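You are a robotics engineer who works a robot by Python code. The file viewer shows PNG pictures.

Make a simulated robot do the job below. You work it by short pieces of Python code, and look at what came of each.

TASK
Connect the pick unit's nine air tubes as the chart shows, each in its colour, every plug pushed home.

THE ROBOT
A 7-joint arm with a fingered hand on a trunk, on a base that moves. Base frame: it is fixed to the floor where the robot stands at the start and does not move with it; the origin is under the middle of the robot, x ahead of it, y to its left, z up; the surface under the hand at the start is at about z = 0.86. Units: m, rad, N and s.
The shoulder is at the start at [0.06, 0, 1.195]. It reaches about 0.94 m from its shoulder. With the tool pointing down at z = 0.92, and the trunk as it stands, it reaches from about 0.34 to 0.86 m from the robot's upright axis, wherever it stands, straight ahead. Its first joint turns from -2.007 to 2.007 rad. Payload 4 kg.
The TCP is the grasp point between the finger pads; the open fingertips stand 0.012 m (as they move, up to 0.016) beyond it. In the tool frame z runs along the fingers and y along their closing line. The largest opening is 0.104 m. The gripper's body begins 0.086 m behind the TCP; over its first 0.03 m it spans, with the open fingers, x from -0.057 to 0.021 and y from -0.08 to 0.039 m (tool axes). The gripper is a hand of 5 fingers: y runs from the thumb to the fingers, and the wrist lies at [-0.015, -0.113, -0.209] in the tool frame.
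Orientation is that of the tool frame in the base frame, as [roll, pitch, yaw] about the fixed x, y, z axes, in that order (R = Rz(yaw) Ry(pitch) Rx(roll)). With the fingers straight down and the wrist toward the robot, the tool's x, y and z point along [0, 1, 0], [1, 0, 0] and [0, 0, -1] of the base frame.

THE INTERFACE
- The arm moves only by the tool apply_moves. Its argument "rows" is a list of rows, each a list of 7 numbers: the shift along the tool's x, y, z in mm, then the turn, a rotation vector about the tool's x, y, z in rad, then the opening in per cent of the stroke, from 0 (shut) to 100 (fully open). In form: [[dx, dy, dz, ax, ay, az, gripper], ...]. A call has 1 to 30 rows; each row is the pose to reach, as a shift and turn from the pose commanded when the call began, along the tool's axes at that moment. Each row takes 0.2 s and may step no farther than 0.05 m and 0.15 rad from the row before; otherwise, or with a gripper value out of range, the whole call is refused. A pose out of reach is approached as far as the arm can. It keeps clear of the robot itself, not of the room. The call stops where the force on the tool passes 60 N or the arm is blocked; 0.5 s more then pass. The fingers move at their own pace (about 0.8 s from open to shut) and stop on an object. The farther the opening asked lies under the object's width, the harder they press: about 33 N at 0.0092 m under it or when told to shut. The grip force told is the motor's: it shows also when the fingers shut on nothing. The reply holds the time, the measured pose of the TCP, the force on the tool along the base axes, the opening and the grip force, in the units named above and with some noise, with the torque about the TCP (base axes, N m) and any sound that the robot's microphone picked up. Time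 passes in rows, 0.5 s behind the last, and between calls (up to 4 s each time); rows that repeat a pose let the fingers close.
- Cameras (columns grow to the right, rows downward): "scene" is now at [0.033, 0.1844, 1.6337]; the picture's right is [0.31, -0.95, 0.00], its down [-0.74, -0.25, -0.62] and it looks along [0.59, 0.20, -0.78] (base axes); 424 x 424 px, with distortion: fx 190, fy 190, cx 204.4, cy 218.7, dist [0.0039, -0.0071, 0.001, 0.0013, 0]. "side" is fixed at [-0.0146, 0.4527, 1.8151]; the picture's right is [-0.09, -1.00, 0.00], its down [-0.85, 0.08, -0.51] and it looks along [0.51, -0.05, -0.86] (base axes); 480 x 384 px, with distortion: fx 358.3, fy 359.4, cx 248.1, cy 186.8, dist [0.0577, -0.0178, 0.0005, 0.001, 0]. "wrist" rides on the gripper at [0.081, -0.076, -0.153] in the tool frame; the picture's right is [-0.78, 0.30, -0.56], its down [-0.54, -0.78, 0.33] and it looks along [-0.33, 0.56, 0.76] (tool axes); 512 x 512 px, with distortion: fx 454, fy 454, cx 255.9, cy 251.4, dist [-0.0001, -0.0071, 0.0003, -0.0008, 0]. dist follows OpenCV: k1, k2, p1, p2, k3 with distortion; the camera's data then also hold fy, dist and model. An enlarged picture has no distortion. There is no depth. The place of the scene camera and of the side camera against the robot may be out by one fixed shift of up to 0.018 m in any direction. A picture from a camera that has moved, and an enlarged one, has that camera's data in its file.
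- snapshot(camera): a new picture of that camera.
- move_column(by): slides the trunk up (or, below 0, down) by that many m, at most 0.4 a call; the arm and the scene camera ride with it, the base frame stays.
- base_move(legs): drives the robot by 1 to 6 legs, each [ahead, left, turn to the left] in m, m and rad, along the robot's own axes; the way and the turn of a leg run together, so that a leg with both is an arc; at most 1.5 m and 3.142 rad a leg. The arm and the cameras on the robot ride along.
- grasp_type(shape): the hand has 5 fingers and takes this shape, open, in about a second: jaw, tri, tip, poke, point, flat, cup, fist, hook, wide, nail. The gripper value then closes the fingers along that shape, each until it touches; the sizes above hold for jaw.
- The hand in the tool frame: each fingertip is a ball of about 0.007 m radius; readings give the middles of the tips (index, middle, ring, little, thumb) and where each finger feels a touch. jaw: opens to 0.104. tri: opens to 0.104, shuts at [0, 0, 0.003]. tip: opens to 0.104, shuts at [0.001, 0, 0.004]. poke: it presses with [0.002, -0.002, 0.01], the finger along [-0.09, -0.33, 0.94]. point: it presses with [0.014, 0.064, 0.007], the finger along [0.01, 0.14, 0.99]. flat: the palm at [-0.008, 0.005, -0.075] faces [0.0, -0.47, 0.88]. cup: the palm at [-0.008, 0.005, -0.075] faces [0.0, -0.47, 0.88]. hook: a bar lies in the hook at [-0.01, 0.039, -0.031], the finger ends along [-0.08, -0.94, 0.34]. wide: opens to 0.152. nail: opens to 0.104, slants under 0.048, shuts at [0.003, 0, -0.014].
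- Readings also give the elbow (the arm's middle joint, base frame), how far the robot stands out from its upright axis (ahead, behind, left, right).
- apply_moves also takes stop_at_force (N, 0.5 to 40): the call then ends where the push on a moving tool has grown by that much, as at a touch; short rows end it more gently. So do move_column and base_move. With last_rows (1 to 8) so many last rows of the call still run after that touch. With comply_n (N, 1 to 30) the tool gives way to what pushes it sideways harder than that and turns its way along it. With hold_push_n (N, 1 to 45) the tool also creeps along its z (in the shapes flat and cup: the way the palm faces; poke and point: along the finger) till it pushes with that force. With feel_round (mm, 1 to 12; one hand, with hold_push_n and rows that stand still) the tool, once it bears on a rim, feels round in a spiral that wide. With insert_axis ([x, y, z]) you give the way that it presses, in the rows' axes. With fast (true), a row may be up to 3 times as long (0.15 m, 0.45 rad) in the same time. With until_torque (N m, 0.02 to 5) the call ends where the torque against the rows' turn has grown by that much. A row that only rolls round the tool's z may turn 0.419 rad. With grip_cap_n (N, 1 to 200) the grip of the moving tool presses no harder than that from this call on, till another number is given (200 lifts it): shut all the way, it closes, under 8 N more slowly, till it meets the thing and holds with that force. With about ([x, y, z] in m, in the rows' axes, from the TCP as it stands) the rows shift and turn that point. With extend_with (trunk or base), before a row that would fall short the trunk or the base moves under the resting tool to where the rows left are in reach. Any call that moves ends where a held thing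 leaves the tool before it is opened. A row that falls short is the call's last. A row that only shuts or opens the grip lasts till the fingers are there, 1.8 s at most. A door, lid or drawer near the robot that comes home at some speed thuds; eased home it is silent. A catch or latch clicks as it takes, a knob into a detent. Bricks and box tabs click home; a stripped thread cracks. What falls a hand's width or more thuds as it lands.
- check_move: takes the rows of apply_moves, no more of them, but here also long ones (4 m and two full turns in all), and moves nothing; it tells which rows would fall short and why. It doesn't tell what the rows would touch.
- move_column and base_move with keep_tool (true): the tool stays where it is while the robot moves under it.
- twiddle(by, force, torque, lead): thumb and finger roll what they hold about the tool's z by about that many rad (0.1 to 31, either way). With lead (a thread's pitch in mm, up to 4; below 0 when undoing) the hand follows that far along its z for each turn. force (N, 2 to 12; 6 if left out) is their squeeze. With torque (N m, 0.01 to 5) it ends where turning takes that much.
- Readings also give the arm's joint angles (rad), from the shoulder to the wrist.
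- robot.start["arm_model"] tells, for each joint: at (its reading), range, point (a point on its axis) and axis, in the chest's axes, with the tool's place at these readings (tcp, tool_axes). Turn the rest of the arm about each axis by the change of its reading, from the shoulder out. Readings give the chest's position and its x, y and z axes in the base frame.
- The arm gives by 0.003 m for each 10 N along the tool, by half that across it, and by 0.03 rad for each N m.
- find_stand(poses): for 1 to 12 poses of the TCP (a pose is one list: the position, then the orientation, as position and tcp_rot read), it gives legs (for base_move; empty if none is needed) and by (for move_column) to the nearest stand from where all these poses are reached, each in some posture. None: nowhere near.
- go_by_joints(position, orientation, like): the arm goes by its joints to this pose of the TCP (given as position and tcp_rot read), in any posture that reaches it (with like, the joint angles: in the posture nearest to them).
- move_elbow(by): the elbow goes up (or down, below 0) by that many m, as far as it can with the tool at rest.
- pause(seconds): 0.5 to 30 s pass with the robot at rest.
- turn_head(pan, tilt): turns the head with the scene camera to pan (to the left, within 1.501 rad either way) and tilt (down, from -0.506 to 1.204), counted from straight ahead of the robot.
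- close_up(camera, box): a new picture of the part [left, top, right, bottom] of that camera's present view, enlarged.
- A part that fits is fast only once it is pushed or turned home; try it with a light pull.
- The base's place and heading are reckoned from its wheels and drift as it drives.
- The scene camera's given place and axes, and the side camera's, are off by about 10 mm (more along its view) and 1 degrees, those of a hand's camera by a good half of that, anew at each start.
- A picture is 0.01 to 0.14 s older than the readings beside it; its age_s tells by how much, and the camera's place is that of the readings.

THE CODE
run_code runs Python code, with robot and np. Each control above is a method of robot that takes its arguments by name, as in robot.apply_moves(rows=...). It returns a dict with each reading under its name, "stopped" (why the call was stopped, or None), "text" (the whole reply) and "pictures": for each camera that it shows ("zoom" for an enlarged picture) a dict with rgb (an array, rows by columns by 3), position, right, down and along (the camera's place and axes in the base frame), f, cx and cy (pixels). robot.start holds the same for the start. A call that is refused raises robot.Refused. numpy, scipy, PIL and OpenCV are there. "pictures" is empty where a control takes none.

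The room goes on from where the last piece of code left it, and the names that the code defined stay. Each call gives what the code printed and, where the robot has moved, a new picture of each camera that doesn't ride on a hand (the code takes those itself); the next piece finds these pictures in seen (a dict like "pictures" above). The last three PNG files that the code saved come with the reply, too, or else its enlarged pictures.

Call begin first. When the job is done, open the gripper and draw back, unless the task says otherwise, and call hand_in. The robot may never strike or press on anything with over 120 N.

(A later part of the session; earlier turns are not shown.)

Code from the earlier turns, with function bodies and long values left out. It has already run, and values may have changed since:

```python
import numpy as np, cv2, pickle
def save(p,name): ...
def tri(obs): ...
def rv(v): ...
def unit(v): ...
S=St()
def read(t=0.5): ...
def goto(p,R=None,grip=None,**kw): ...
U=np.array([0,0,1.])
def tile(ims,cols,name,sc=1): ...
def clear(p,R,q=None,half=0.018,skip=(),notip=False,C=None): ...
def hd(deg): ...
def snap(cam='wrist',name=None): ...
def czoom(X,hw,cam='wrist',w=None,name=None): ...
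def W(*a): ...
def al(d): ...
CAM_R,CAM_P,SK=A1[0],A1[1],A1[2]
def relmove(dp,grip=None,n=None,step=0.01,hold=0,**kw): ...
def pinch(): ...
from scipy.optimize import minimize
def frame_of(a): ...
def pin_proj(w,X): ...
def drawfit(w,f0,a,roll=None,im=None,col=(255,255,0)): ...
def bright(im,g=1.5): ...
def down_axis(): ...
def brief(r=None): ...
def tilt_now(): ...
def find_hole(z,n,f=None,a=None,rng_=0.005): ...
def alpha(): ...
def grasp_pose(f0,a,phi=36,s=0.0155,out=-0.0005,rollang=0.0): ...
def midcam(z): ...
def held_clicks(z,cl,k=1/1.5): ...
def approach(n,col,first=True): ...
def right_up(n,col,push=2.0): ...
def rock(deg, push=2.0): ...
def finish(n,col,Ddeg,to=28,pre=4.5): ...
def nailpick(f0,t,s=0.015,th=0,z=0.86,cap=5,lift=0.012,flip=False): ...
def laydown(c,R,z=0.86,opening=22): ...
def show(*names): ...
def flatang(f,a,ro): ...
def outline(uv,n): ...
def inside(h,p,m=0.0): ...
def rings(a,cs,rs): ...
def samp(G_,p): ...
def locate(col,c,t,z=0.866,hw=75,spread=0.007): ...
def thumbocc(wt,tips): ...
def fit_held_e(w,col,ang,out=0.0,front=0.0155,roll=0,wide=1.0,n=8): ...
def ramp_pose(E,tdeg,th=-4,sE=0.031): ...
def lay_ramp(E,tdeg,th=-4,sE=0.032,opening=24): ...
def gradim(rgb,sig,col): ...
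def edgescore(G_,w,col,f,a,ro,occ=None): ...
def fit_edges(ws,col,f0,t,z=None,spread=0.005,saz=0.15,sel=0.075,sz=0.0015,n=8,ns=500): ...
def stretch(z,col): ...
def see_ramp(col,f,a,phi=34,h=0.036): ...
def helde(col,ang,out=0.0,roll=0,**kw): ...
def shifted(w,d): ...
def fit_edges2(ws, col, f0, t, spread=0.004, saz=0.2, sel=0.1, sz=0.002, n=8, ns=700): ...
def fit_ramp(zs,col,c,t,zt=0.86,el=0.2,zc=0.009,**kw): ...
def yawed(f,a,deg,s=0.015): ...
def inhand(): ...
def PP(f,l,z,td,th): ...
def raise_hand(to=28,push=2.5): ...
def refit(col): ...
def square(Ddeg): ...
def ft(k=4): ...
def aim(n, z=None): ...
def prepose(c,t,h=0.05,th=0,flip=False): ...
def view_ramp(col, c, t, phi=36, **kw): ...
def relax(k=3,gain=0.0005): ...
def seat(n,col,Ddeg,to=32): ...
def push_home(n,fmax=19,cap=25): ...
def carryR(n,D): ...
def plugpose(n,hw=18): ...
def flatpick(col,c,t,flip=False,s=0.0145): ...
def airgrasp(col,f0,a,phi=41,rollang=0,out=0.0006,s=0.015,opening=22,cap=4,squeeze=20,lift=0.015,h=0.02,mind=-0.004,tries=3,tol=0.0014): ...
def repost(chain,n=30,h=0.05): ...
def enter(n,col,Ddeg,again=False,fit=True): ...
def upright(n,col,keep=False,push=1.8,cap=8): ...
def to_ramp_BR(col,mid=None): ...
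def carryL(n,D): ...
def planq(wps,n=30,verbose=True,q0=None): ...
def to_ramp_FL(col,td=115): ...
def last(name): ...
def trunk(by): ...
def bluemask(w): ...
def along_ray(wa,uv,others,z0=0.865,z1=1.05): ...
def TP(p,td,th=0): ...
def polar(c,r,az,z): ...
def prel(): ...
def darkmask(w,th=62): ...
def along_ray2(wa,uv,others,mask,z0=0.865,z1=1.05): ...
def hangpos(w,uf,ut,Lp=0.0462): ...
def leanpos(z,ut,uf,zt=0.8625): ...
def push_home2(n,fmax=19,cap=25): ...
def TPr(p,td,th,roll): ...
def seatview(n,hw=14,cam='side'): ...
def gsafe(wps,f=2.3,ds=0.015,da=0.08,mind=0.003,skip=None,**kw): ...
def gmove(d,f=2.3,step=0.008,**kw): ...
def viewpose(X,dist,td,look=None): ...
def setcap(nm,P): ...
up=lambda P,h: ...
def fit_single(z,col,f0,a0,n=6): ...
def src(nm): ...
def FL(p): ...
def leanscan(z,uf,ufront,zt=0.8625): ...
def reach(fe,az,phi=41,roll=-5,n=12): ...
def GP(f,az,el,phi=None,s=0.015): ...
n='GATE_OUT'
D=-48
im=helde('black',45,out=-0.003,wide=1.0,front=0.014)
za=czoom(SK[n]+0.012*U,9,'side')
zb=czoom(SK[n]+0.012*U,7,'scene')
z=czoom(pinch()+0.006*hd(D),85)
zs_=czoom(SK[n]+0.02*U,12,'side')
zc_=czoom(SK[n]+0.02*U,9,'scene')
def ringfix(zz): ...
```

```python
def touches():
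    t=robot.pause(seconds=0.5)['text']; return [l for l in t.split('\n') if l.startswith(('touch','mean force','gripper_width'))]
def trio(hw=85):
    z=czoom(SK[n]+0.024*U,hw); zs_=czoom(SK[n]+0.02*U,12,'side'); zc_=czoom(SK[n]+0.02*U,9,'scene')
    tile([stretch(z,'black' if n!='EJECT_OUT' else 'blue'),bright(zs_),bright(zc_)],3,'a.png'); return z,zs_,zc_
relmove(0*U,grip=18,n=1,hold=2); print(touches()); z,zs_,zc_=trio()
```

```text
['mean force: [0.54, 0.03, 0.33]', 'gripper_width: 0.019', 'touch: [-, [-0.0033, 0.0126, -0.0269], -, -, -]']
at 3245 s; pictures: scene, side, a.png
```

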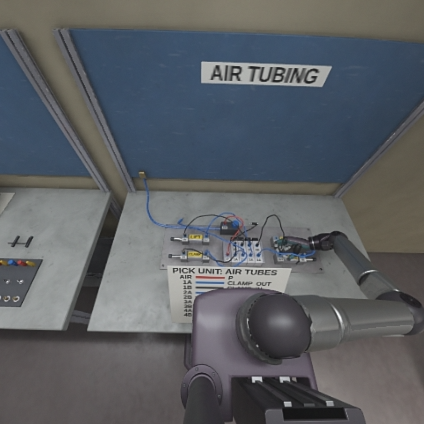

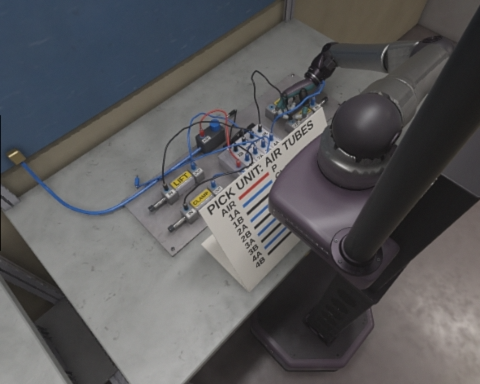

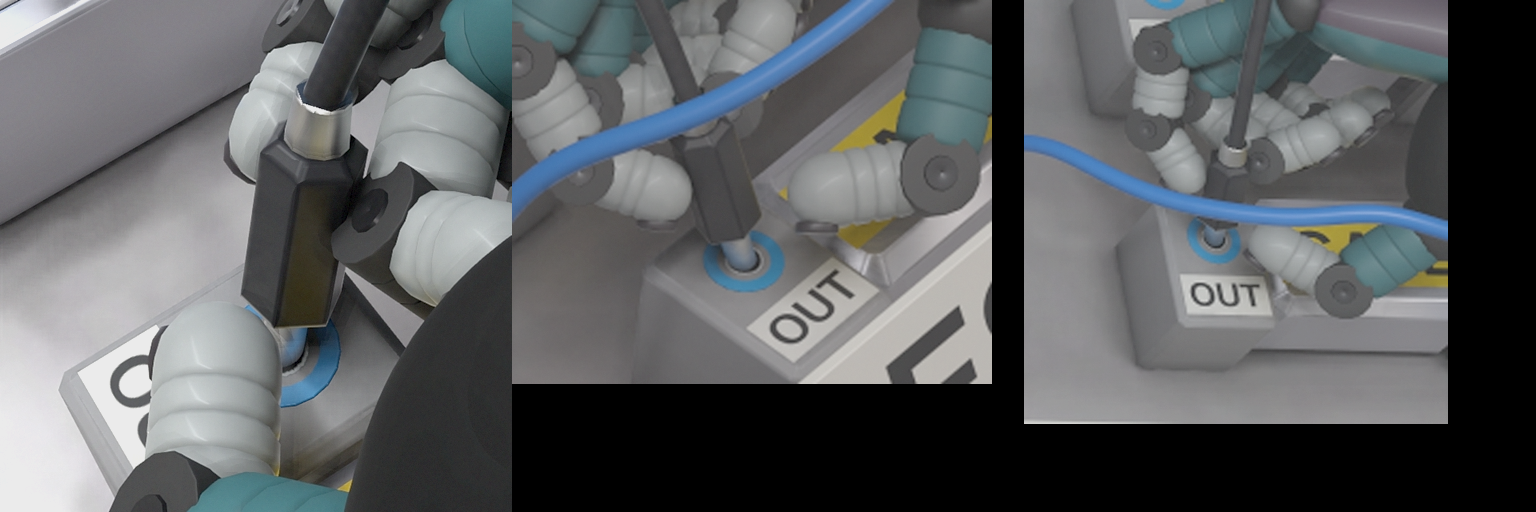

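```python
src('edgescore'); src('gradim'); src('find_hole')
def fit_inhole(z,col,n,a0,hole=None,depth=0.002):
    hole=SK[n] if hole is None else hole
    b,c=frame_of(a0)
    def un(x):
        a=unit(a0+b*x[0]*0.05+c*x[1]*0.05); f=hole-(0.012-depth-x[2]*0.001)*a+W(x[4],x[5],0)*0.001; return f,a,x[3]*0.1
    rng=np.random.default_rng(0); st=[rng.normal(0,1,6)*[2,2,1,5,0.7,0.7] for i in range(400)]
    for sig,keep,h in ((6,8,1.2),(3,4,0.7),(1.4,2,0.3)):
        G_=gradim(z['rgb'],sig,col)
        cost=lambda x:-edgescore(G_,z,col,*un(x))+0.01*(x[4]**2+x[5]**2)+0.004*x[2]**2
        st=sorted(st,key=cost)[:keep]
        rs=sorted((minimize(cost,x,method='Nelder-Mead',options=dict(initial_simplex=np.vstack([x,x+np.eye(6)*h]),xatol=0.03,fatol=5e-4,maxfev=400)) for x in st),key=lambda r:r.fun); st=[r.x for r in rs]
    f,a,ro=un(st[0]); M=np.array([hd(D),hd(D+90),U])
    print('score %.2f top leans D %.1f Y %.1f deg, depth %.1f, shift'%(-rs[0].fun,-np.degrees(np.arcsin(a@hd(D))),-np.degrees(np.arcsin(a@hd(D+90))),depth*1000+st[0][2]),np.round(st[0][4:],1),'axis at 24 mm',np.round(M@(f-0.014*a-SK[n])*1000,1))
    return f,a,drawfit(z,f,a,ro,stretch(z,col))
f_,a_,im=fit_inhole(z,'black',n,unit(-U-0.15*hd(D)-0.25*hd(D+90))); 
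read(); print(np.round((S.p+S.tips@S.R.T-SK[n])@np.array([hd(D),hd(D+90),U]).T*1000,1))
save(im,'a.png')
```

```text
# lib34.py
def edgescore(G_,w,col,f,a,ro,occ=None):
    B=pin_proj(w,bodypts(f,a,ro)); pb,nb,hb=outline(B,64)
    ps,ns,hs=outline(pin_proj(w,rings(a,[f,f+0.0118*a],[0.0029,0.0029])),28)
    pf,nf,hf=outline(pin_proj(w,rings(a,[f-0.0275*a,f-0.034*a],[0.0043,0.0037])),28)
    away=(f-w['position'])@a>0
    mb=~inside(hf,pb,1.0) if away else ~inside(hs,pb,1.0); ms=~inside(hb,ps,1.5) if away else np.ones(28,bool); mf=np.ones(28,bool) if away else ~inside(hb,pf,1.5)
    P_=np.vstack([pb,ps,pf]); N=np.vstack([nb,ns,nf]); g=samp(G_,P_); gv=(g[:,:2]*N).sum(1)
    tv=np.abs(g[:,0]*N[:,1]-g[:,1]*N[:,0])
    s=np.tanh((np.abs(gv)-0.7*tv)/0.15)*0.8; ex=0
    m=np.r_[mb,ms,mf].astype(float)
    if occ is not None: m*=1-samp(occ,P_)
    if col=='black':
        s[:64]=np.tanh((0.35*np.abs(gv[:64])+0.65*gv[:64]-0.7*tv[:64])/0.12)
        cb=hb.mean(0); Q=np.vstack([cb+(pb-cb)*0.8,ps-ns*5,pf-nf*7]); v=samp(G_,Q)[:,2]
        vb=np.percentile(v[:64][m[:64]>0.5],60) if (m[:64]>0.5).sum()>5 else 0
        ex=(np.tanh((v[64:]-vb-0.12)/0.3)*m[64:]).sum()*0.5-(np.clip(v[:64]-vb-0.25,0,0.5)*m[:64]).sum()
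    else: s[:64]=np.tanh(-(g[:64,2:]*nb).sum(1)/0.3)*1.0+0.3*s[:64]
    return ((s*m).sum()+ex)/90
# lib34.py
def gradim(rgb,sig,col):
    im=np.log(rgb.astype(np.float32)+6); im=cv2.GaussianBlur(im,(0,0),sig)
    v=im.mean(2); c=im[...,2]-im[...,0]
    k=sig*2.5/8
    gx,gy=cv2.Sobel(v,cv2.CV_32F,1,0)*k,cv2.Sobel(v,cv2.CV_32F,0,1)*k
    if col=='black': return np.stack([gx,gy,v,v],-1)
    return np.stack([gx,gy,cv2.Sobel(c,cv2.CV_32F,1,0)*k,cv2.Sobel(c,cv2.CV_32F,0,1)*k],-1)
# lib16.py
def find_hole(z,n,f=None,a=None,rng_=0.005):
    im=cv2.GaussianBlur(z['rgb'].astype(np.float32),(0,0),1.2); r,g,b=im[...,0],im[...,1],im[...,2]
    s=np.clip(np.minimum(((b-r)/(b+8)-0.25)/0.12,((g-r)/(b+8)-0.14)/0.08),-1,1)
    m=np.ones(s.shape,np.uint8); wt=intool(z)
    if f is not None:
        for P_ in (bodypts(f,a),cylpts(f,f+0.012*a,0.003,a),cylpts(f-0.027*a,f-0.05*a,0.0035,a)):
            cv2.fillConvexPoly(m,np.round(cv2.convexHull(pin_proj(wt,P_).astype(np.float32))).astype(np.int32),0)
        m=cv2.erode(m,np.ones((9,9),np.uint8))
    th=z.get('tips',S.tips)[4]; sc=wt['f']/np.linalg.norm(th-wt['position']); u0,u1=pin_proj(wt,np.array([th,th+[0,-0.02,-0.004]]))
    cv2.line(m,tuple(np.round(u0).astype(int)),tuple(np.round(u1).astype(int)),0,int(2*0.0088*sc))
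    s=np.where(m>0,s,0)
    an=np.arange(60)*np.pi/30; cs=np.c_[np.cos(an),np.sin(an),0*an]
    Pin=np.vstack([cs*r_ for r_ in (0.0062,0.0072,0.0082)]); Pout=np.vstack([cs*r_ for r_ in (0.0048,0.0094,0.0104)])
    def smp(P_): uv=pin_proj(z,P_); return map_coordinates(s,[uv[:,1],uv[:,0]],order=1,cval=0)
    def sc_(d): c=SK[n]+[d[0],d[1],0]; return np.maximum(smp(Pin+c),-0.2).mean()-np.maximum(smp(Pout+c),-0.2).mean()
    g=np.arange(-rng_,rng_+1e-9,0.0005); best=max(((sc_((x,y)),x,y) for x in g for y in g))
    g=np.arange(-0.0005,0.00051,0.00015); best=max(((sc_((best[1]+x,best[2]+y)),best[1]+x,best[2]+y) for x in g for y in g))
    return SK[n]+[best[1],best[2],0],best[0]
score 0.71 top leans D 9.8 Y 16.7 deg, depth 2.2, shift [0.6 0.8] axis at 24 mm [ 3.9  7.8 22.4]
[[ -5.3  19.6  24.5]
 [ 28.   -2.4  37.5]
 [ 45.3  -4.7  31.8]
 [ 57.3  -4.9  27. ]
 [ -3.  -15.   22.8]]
at 3245 s; pictures: scene, side, a.png
```

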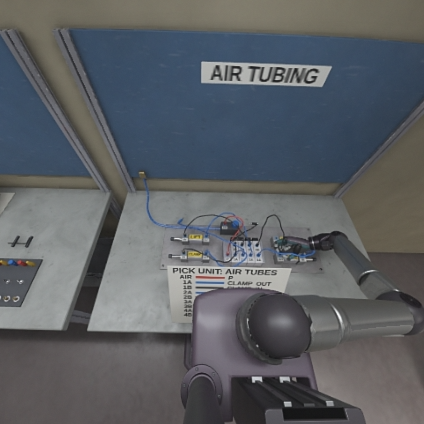

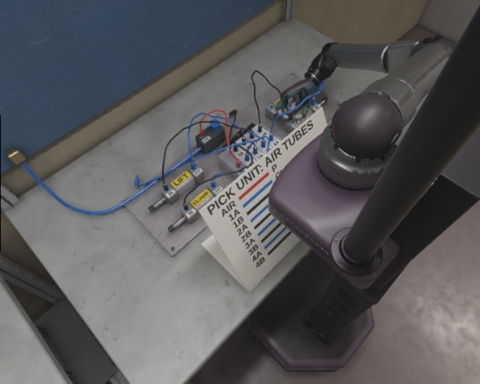

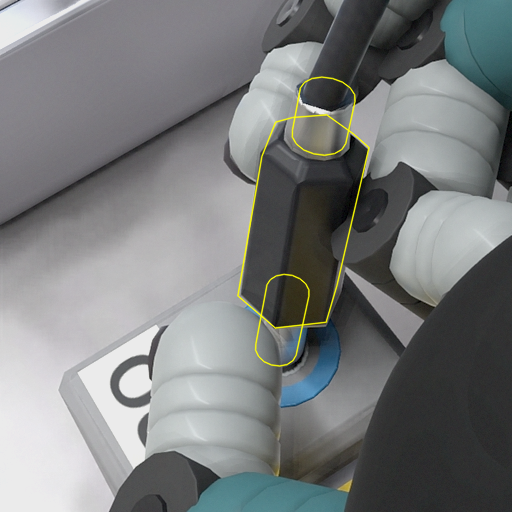

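```python
def rot_about(ptool,dalpha,shift,n_=4,**kw):
    R2=S.R@rv(np.array([0,-al(dalpha),0])); p2=S.p+S.R@ptool-R2@ptool+shift
    return goto(p2,R2,ds=0.001,da=0.03,**kw)
def MD(v): return np.round(np.array([hd(D),hd(D+90),U])@v*1000,1)
ct=np.array([-0.0033,0.0126,-0.0269])
rot_about(ct,8,-0.002*hd(D)-0.004*hd(D+90),stop_at_force=3); print(alpha(),touches())
z,zs_,zc_=trio(); f_,a_,im=fit_inhole(z,'black',n,unit(-U-0.08*hd(D)-0.12*hd(D+90))); tile([im,bright(zs_),bright(zc_)],3,'a.png')
print([(round(d,4),a,b) for d,a,b in clear(S.p,S.R,S.q,0.018,('plugGATE_OUT','GATE_OUT'),False)[:5]])
```

```text
39.07572162792214 ['mean force: [0.24, 0.3, -0.09]', 'gripper_width: 0.0191', 'touch: [-, [-0.0043, 0.012, -0.0276], -, -, -]']
score 0.37 top leans D 13.2 Y 17.3 deg, depth 2.4, shift [ 0.3 -1.6] axis at 24 mm [ 6.7  6.2 21.9]
[(-0.0261, 'b4A', 'flange'), (0.0124, 'plugGATE_IN', 'flange'), (0.0147, 'GATE', 'tip'), (0.0154, 'EJECT_OUT', 'knuckle'), (0.017, 'EJECT', 'knuckle')]
at 3247 s; pictures: scene, side, a.png
```

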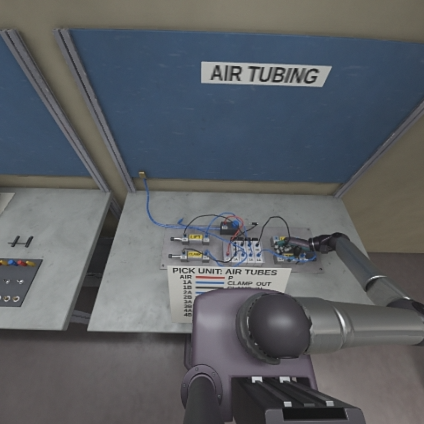

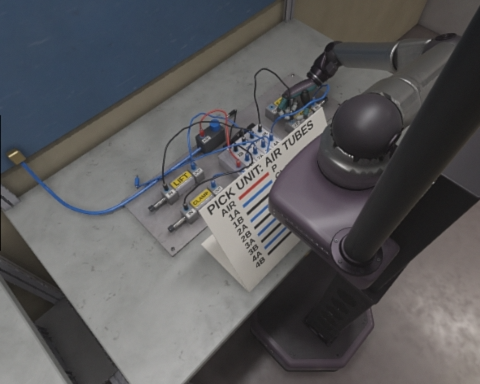

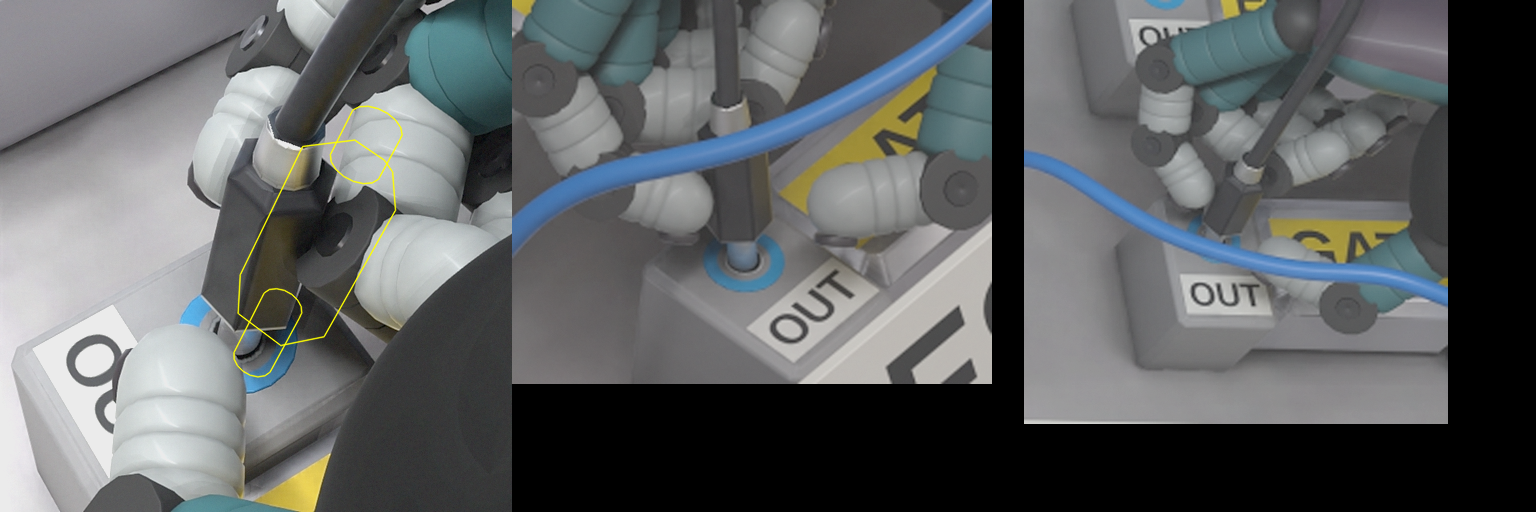

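```python
def fit_inhole(z,col,n,a0,hole=None,depth=0.002,N=1500):
    if hole is None:
        z['tips']=S.tips.copy(); hole,sc=find_hole(z,n,rng_=0.003)
        if sc<0.2: hole=SK[n]
    b,c=frame_of(a0)
    def un(x):
        a=unit(a0+b*x[0]*0.05+c*x[1]*0.05); f=hole-(0.012-depth-x[2]*0.001)*a+W(x[4],x[5],0)*0.001; return f,a,x[3]*0.1
    rng=np.random.default_rng(0); st=[rng.normal(0,1,6)*[2,2,1,5,0.4,0.4] for i in range(N)]
    for sig,keep,h in ((4,12,1.0),(2.5,5,0.6),(1.4,3,0.3)):
        G_=gradim(z['rgb'],sig,col)
        cost=lambda x:-edgescore(G_,z,col,*un(x))+0.04*(x[4]**2+x[5]**2)+0.004*x[2]**2
        st=sorted(st,key=cost)[:keep]
        rs=sorted((minimize(cost,x,method='Nelder-Mead',options=dict(initial_simplex=np.vstack([x,x+np.eye(6)*h]),xatol=0.03,fatol=5e-4,maxfev=400)) for x in st),key=lambda r:r.fun); st=[r.x for r in rs]
    f,a,ro=un(st[0]); tp=(z['tp']+S.tips[[0,4]]@z['tR'].T)-hole
    print('score %.2f top leans D %.1f Y %.1f deg, depth %.1f, shift'%(-rs[0].fun,-np.degrees(np.arcsin(a@hd(D))),-np.degrees(np.arcsin(a@hd(D+90))),depth*1000+st[0][2]),np.round(st[0][4:],1),'axis mid',MD(f-0.014*a-hole),'idx',MD(tp[0]),'thumb',MD(tp[1]),'hole',MD(hole-SK[n]))
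    return f,a,drawfit(z,f,a,ro,stretch(z,col))
f_,a_,im=fit_inhole(z,'black',n,unit(-U-0.1*hd(D)-0.12*hd(D+90))); save(im,'a.png')
```

```text
score 0.71 top leans D 6.6 Y 7.2 deg, depth 0.5, shift [0.1 0.5] axis mid [ 2.6  3.6 25.2] idx [-4.9 14.6 22.9] thumb [ -2.6 -20.   21.7] hole [-2.1  0.   0. ]
at 3247 s; pictures: a.png
```

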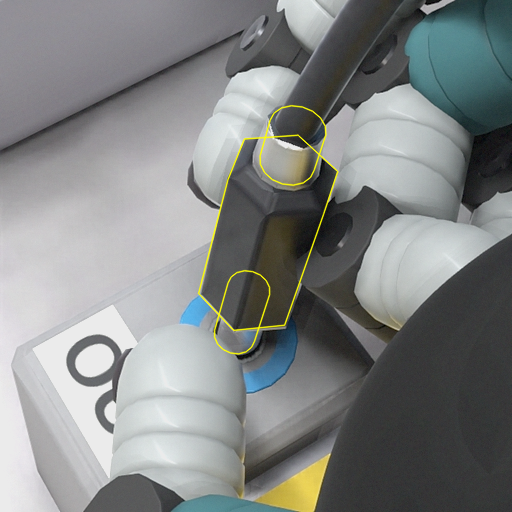

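```python
relmove(-0.0024*hd(D)-0.003*hd(D+90)-0.0015*U,step=0.001,stop_at_force=3); print(touches())
z,zs_,zc_=trio(); f_,a_,im=fit_inhole(z,'black',n,unit(-U-0.02*hd(D)-0.02*hd(D+90))); tile([im,bright(zs_),bright(zc_)],3,'a.png')
```

```text
['mean force: [0.47, -0.02, -0.05]', 'gripper_width: 0.0186', 'touch: [-, [-0.0038, 0.0101, -0.0261], -, -, -]']
score 0.67 top leans D -2.1 Y 1.5 deg, depth 0.9, shift [0.1 0.1] axis mid [-1.   0.8 25.1] idx [-8.6 12.4 20.6] thumb [ -6.2 -22.1  19.4] hole [0.3 0.1 0. ]
at 3250 s; pictures: scene, side, a.png
```

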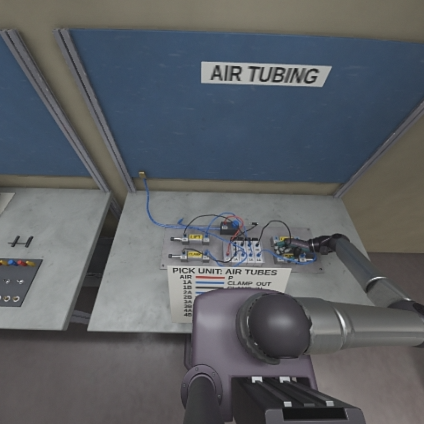

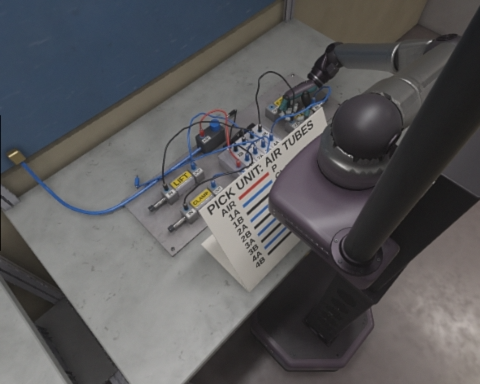

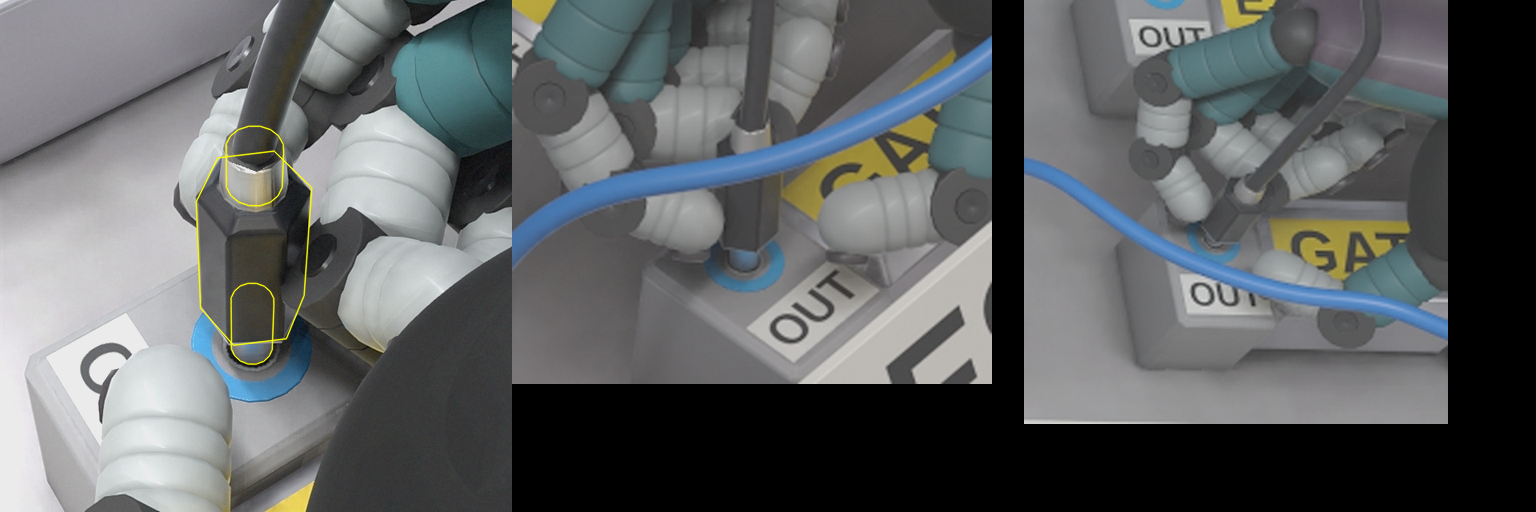

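```python
relmove(0.0006*hd(D)-0.003*U,step=0.0006,stop_at_force=3); print(touches())
z,zs_,zc_=trio(); f_,a_,im=fit_inhole(z,'black',n,unit(-U-0.0*hd(D)-0.02*hd(D+90)),depth=0.003); tile([im,bright(zs_),bright(zc_)],3,'a.png')
```

```text
['mean force: [0.49, 0.15, 0.68]', 'gripper_width: 0.0186', 'touch: [-, [-0.0041, 0.007, -0.0264], -, -, -]']
score 0.62 top leans D -1.4 Y -2.1 deg, depth 2.2, shift [0.1 0.5] axis mid [-0.9 -0.4 23.7] idx [-8.2 11.8 18.7] thumb [ -5.8 -22.8  17.5] hole [-1.1  0.4  0. ]
at 3252 s; pictures: scene, side, a.png
```

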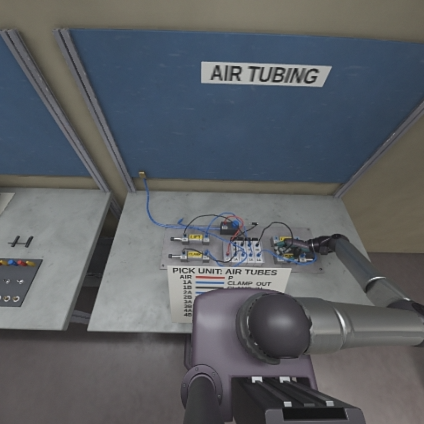

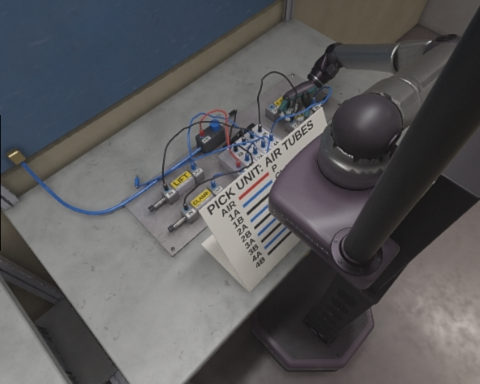

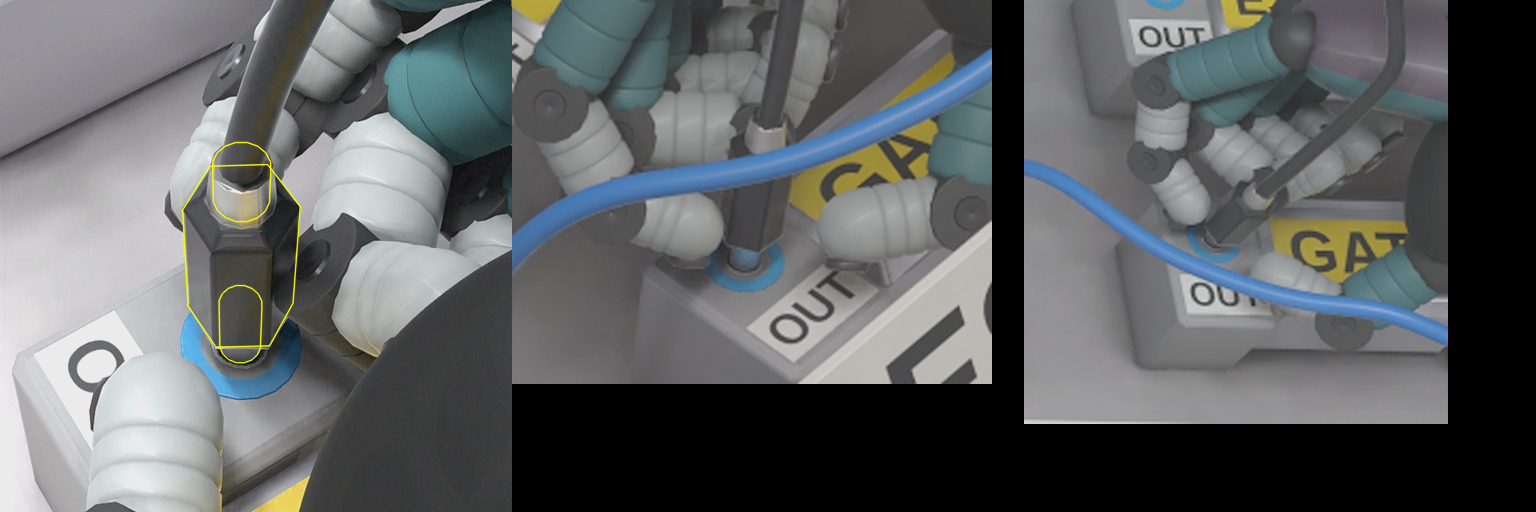

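```python
ct=np.array([-0.0041,0.008,-0.0264])
rot_about(ct,11,0.001*hd(D)+0.0005*hd(D+90),stop_at_force=3); print(alpha(),touches())
z,zs_,zc_=trio(); f_,a_,im=fit_inhole(z,'black',n,unit(-U-0.02*hd(D)-0.0*hd(D+90)),depth=0.002); tile([im,bright(zs_),bright(zc_)],3,'a.png')
print([(round(d,4),a,b) for d,a,b in clear(S.p,S.R,S.q,0.018,('plugGATE_OUT','GATE_OUT'),False)[:5]])
```

```text
28.132227740923415 ['mean force: [0.16, -0.27, 0.49]', 'gripper_width: 0.0186']
score 0.19 top leans D -7.2 Y 3.5 deg, depth 4.6, shift [-0.5 -0.2] axis mid [-2.8  0.8 21.1] idx [-4.9 13.4 13.9] thumb [ -2.9 -21.3  13.2] hole [-0.4  0.3  0. ]
[(-0.0298, 'b4A', 'flange'), (0.0058, 'GATE', 'tip'), (0.019, 'EJECT_OUT', 'knuckle'), (0.0192, 'plugGATE_IN', 'flange'), (0.02, 'EJECT', 'knuckle')]
at 3254 s; pictures: scene, side, a.png
```

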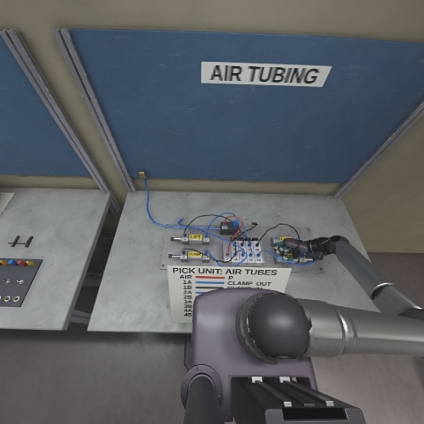

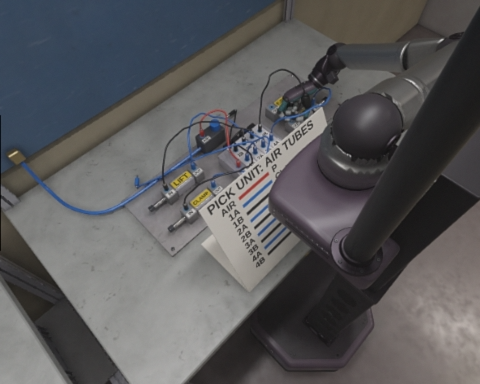

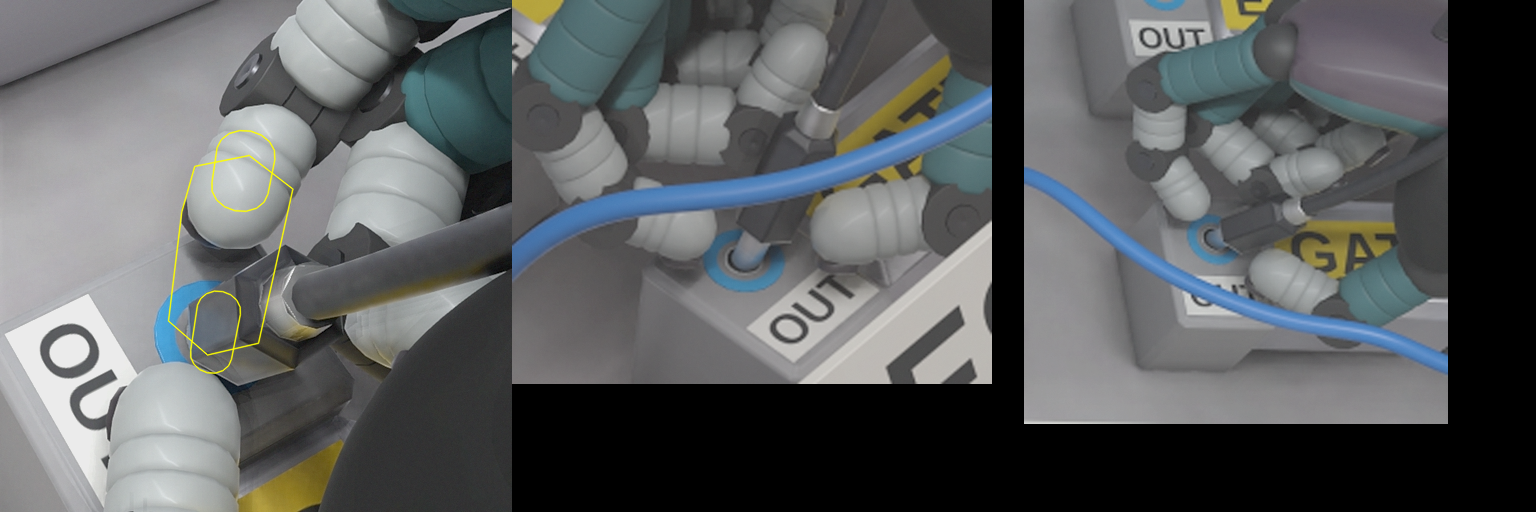

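```python
f_,a_,im=fit_inhole(z,'black',n,unit(-U-0.25*hd(D)+0.35*hd(D+90)),depth=0.001); 
w=snap('wrist'); zs2=czoom(SK[n]+0.07*U,40,'side'); zc2=czoom(SK[n]+0.07*U,30,'scene'); tile([im,bright(w),bright(zs2),bright(zc2)],2,'a.png')
```

```text
score 0.32 top leans D 6.8 Y -15.8 deg, depth 3.2, shift [-0.2 -1.2] axis mid [ 3.4 -7.2 21.8] idx [-4.9 13.4 13.9] thumb [ -2.9 -21.3  13.2] hole [-0.4  0.3  0. ]
at 3254 s; pictures: a.png
```

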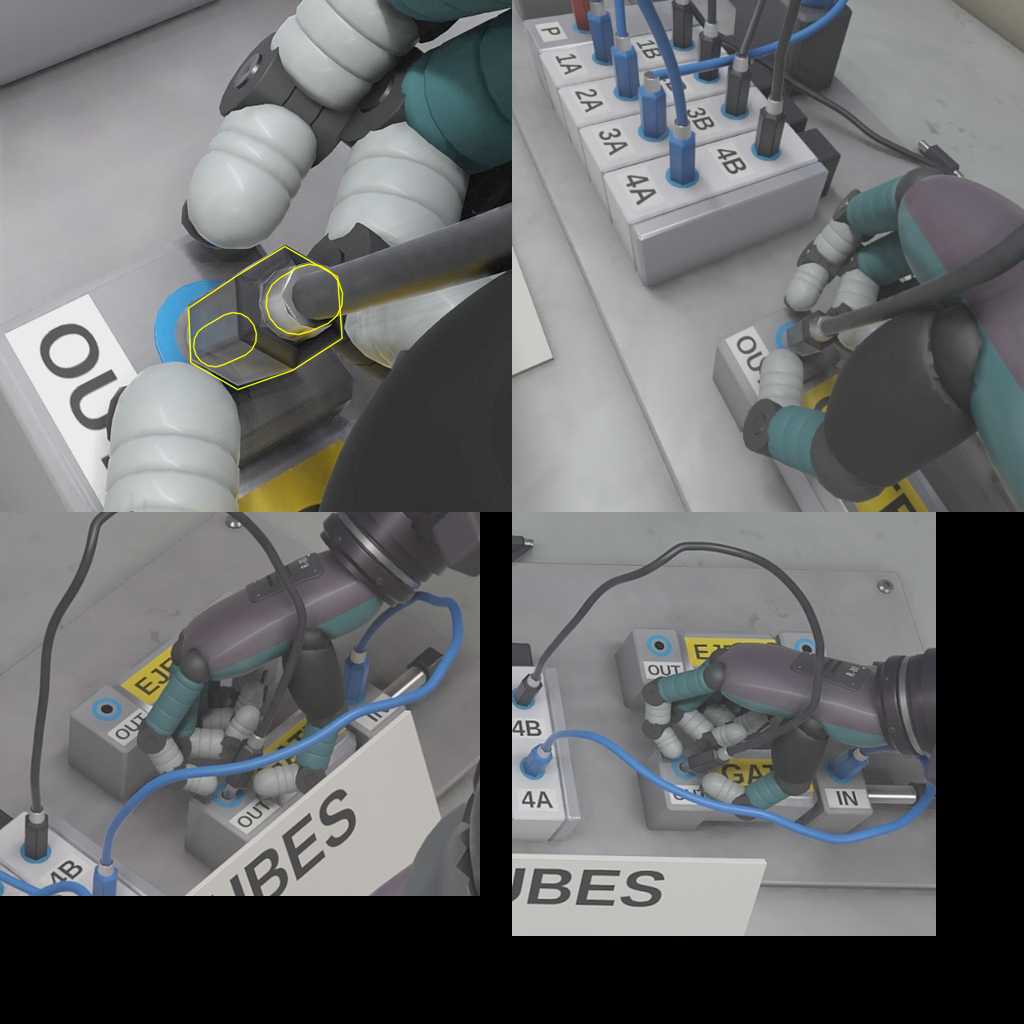

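```python
relmove(0.0045*hd(D)+0.002*U-0.0005*hd(D+90),step=0.001,stop_at_force=3); print(touches())
z,zs_,zc_=trio(); f_,a_,im=fit_inhole(z,'black',n,unit(-U-0.2*hd(D)+0.33*hd(D+90)),depth=0.002); tile([im,bright(zs_),bright(zc_)],3,'a.png')
```

```text
['mean force: [-0.23, 0.11, 0.46]', 'gripper_width: 0.0186']
score 0.35 top leans D 9.7 Y -17.3 deg, depth 1.9, shift [ 0.6 -0.2] axis mid [ 4.7 -6.9 22.7] idx [-1.2 12.8 15.5] thumb [  0.9 -21.8  14.8] hole [-1.  -0.7  0. ]
at 3256 s; pictures: scene, side, a.png
```

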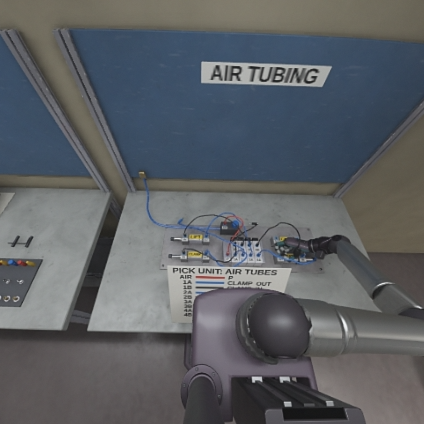

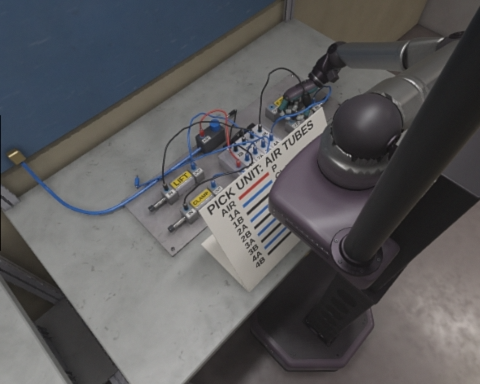

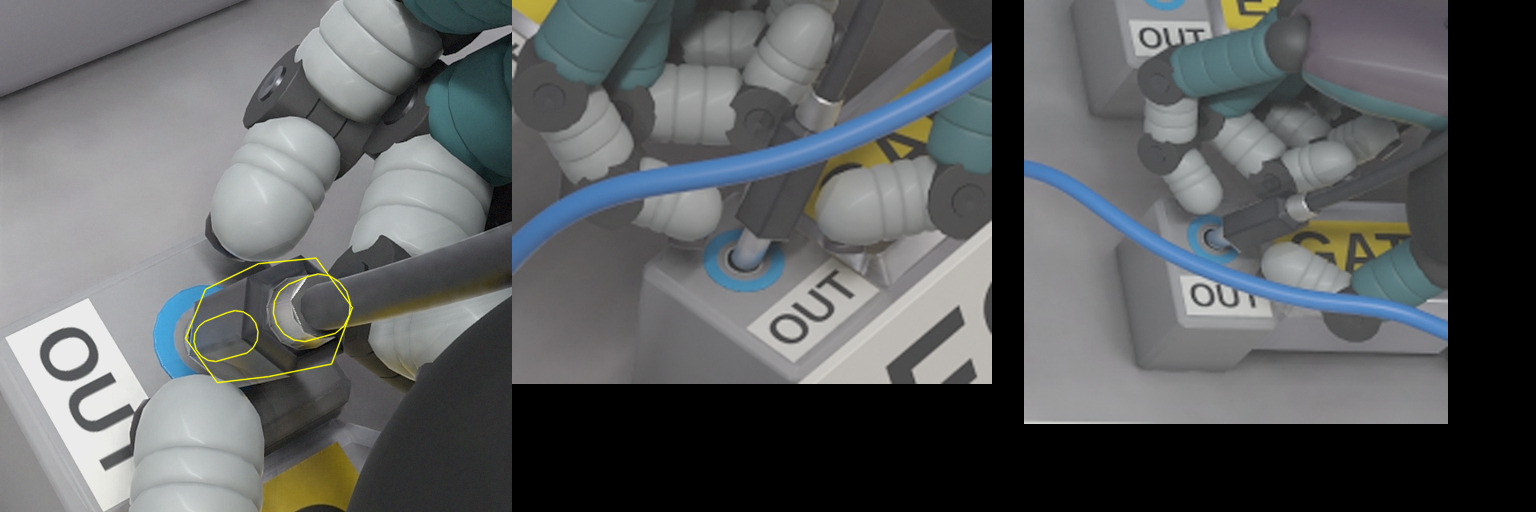

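```python
def reltri(obs,H):
    o=[]
    for zz,uh,ux in obs: o.append((zz,pin_proj(zz,H[None])[0]+np.array(ux,float)-np.array(uh,float)))
    return tri(o)
X,res=reltri([(zs_,(745-512,258),(824-512,101)),(zc_,(1212-1024,238),(1305-1024,206)),(z,(203,335),(312,308))],SK[n]); print(MD(X-SK[n]),res)
X,res=reltri([(zs_,(745-512,258),(824-512,101)),(zc_,(1212-1024,238),(1305-1024,206))],SK[n]); print(MD(X-SK[n]),res)
```

```text
[  8.2 -12.6  38.5] [np.float64(0.6246970451854157), np.float64(2.018558587840942), np.float64(4.483060277528319)]
[  7.  -12.6  39.7] [np.float64(1.6550255400928955), np.float64(1.1405624441193007)]
at 3256 s; pictures: none, as the robot has not moved
```

```python
relmove(0.0042*hd(D)+0.0035*U-0.0012*hd(D+90),step=0.001,stop_at_force=3); print(touches())
z,zs_,zc_=trio(); f_,a_,im=fit_inhole(z,'black',n,unit(-U-0.2*hd(D)+0.33*hd(D+90)),depth=0.002); tile([im,bright(zs_),bright(zc_)],3,'a.png')
```

```text
['mean force: [-0.13, 0.11, -0.17]', 'gripper_width: 0.0186']
score 0.47 top leans D 15.6 Y -16.1 deg, depth 3.8, shift [0.5 0.1] axis mid [ 6.3 -5.7 20.5] idx [ 3.9 10.  20.1] thumb [  6.  -24.6  19.4] hole [ 0.9 -1.6  0. ]
at 3258 s; pictures: scene, side, a.png
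```

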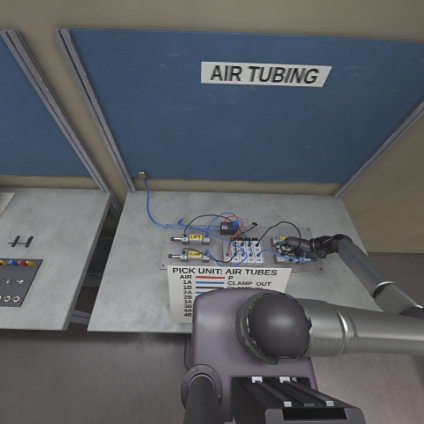

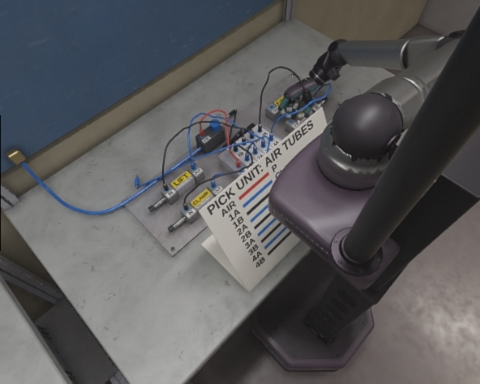

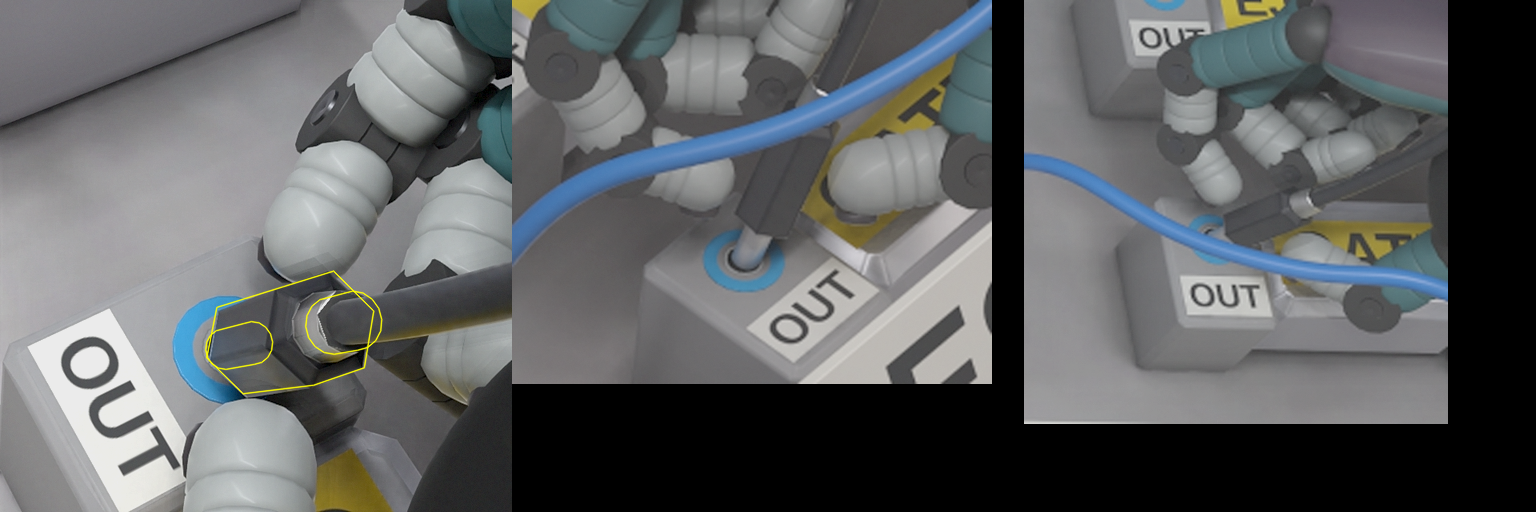

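```python
relmove(0.0014*hd(D)+0.001*U+0.0005*hd(D+90),n=2,stop_at_force=3)
relmove(0*U,grip=0,n=1,hold=5,grip_cap_n=5); brief(); print(touches()); prel()
z,zs_,zc_=trio(); f_,a_,im=fit_inhole(z,'black',n,unit(-U-0.25*hd(D)+0.3*hd(D+90)),depth=0.002); tile([im,bright(zs_),bright(zc_)],3,'a.png')
```

```text
t 3261.0 p [ 0.7315 -0.2976  0.9206] F [0.5 0.5 0.4] w 0.0104 gf 4.7 tips [3.4, 12.2, -14.2, 3.8, -12.4, -15.7] i[3, 6, -8] t[2, -7, -17]
['mean force: [0.42, 1.35, 0.93]', 'gripper_width: 0.0104', 'touch: [[0.0031, 0.0057, -0.009], -, -, -, [0.0021, -0.0077, -0.0169]]']
pinch rel [-0.4 -7.4 21.7] alongD 5.3 alongY -5.2
score 0.55 top leans D 15.4 Y -11.4 deg, depth 3.7, shift [ 0.3 -0.5] axis mid [ 6.5 -4.5 21. ] idx [ 5.5  7.4 21.7] thumb [  5.7 -17.2  22.1] hole [-0.8  0.2  0. ]
at 3262 s; pictures: scene, side, a.png
```

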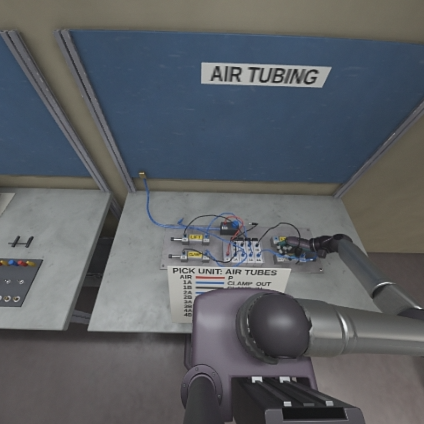

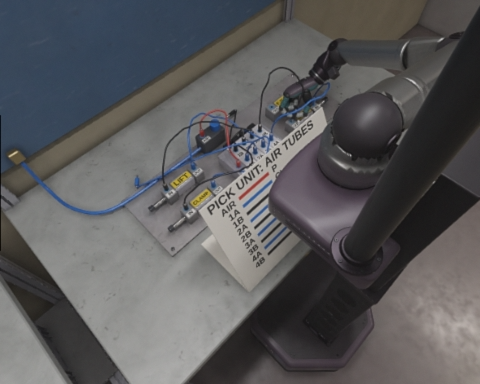

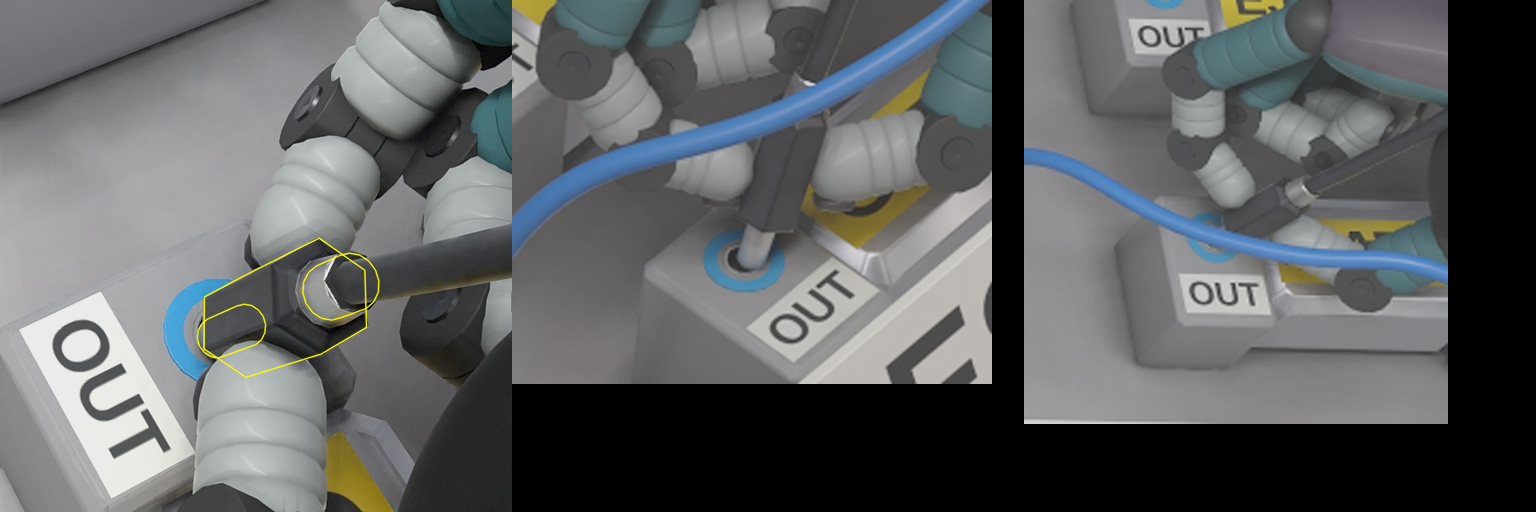

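```python
relmove(0*U,n=1,hold=2,grip_cap_n=11); brief()
relmove(-0.002*hd(D)+0.0028*hd(D+90),step=0.0007,hold=2,hold_push_n=1.8,insert_axis=down_axis()); brief(); prel()
z,zs_,zc_=trio(); f_,a_,im=fit_inhole(z,'black',n,unit(-U-0.15*hd(D)+0.15*hd(D+90)),depth=0.002); tile([im,bright(zs_),bright(zc_)],3,'a.png')
```

```text
t 3262.5 p [ 0.7329 -0.2965  0.9221] F [1.8 1.2 1.1] w 0.0087 gf 11.1 tips [4.1, 10.8, -12.8, 2.6, -11.4, -16.9] i[2, 6, -10] t[2, -7, -16]
t 3264.1 p [ 0.7316 -0.2951  0.9229] F [ 1.6 -0.5  1.8] w 0.0083 gf 11.0 tips [3.5, 10.4, -12.7, 2.1, -13.4, -16.0] i[1, 6, -9] t[1, -7, -14]
pinch rel [-1.1 -6.1 23.1] alongD 3.8 alongY -4.9
score 0.57 top leans D 14.1 Y -5.5 deg, depth 3.3, shift [-0.2  0.4] axis mid [ 5.  -2.  21.9] idx [ 3.6  7.5 21.1] thumb [  6.2 -16.4  22.3] hole [-0.9 -0.2  0. ]
at 3264 s; pictures: scene, side, a.png
```

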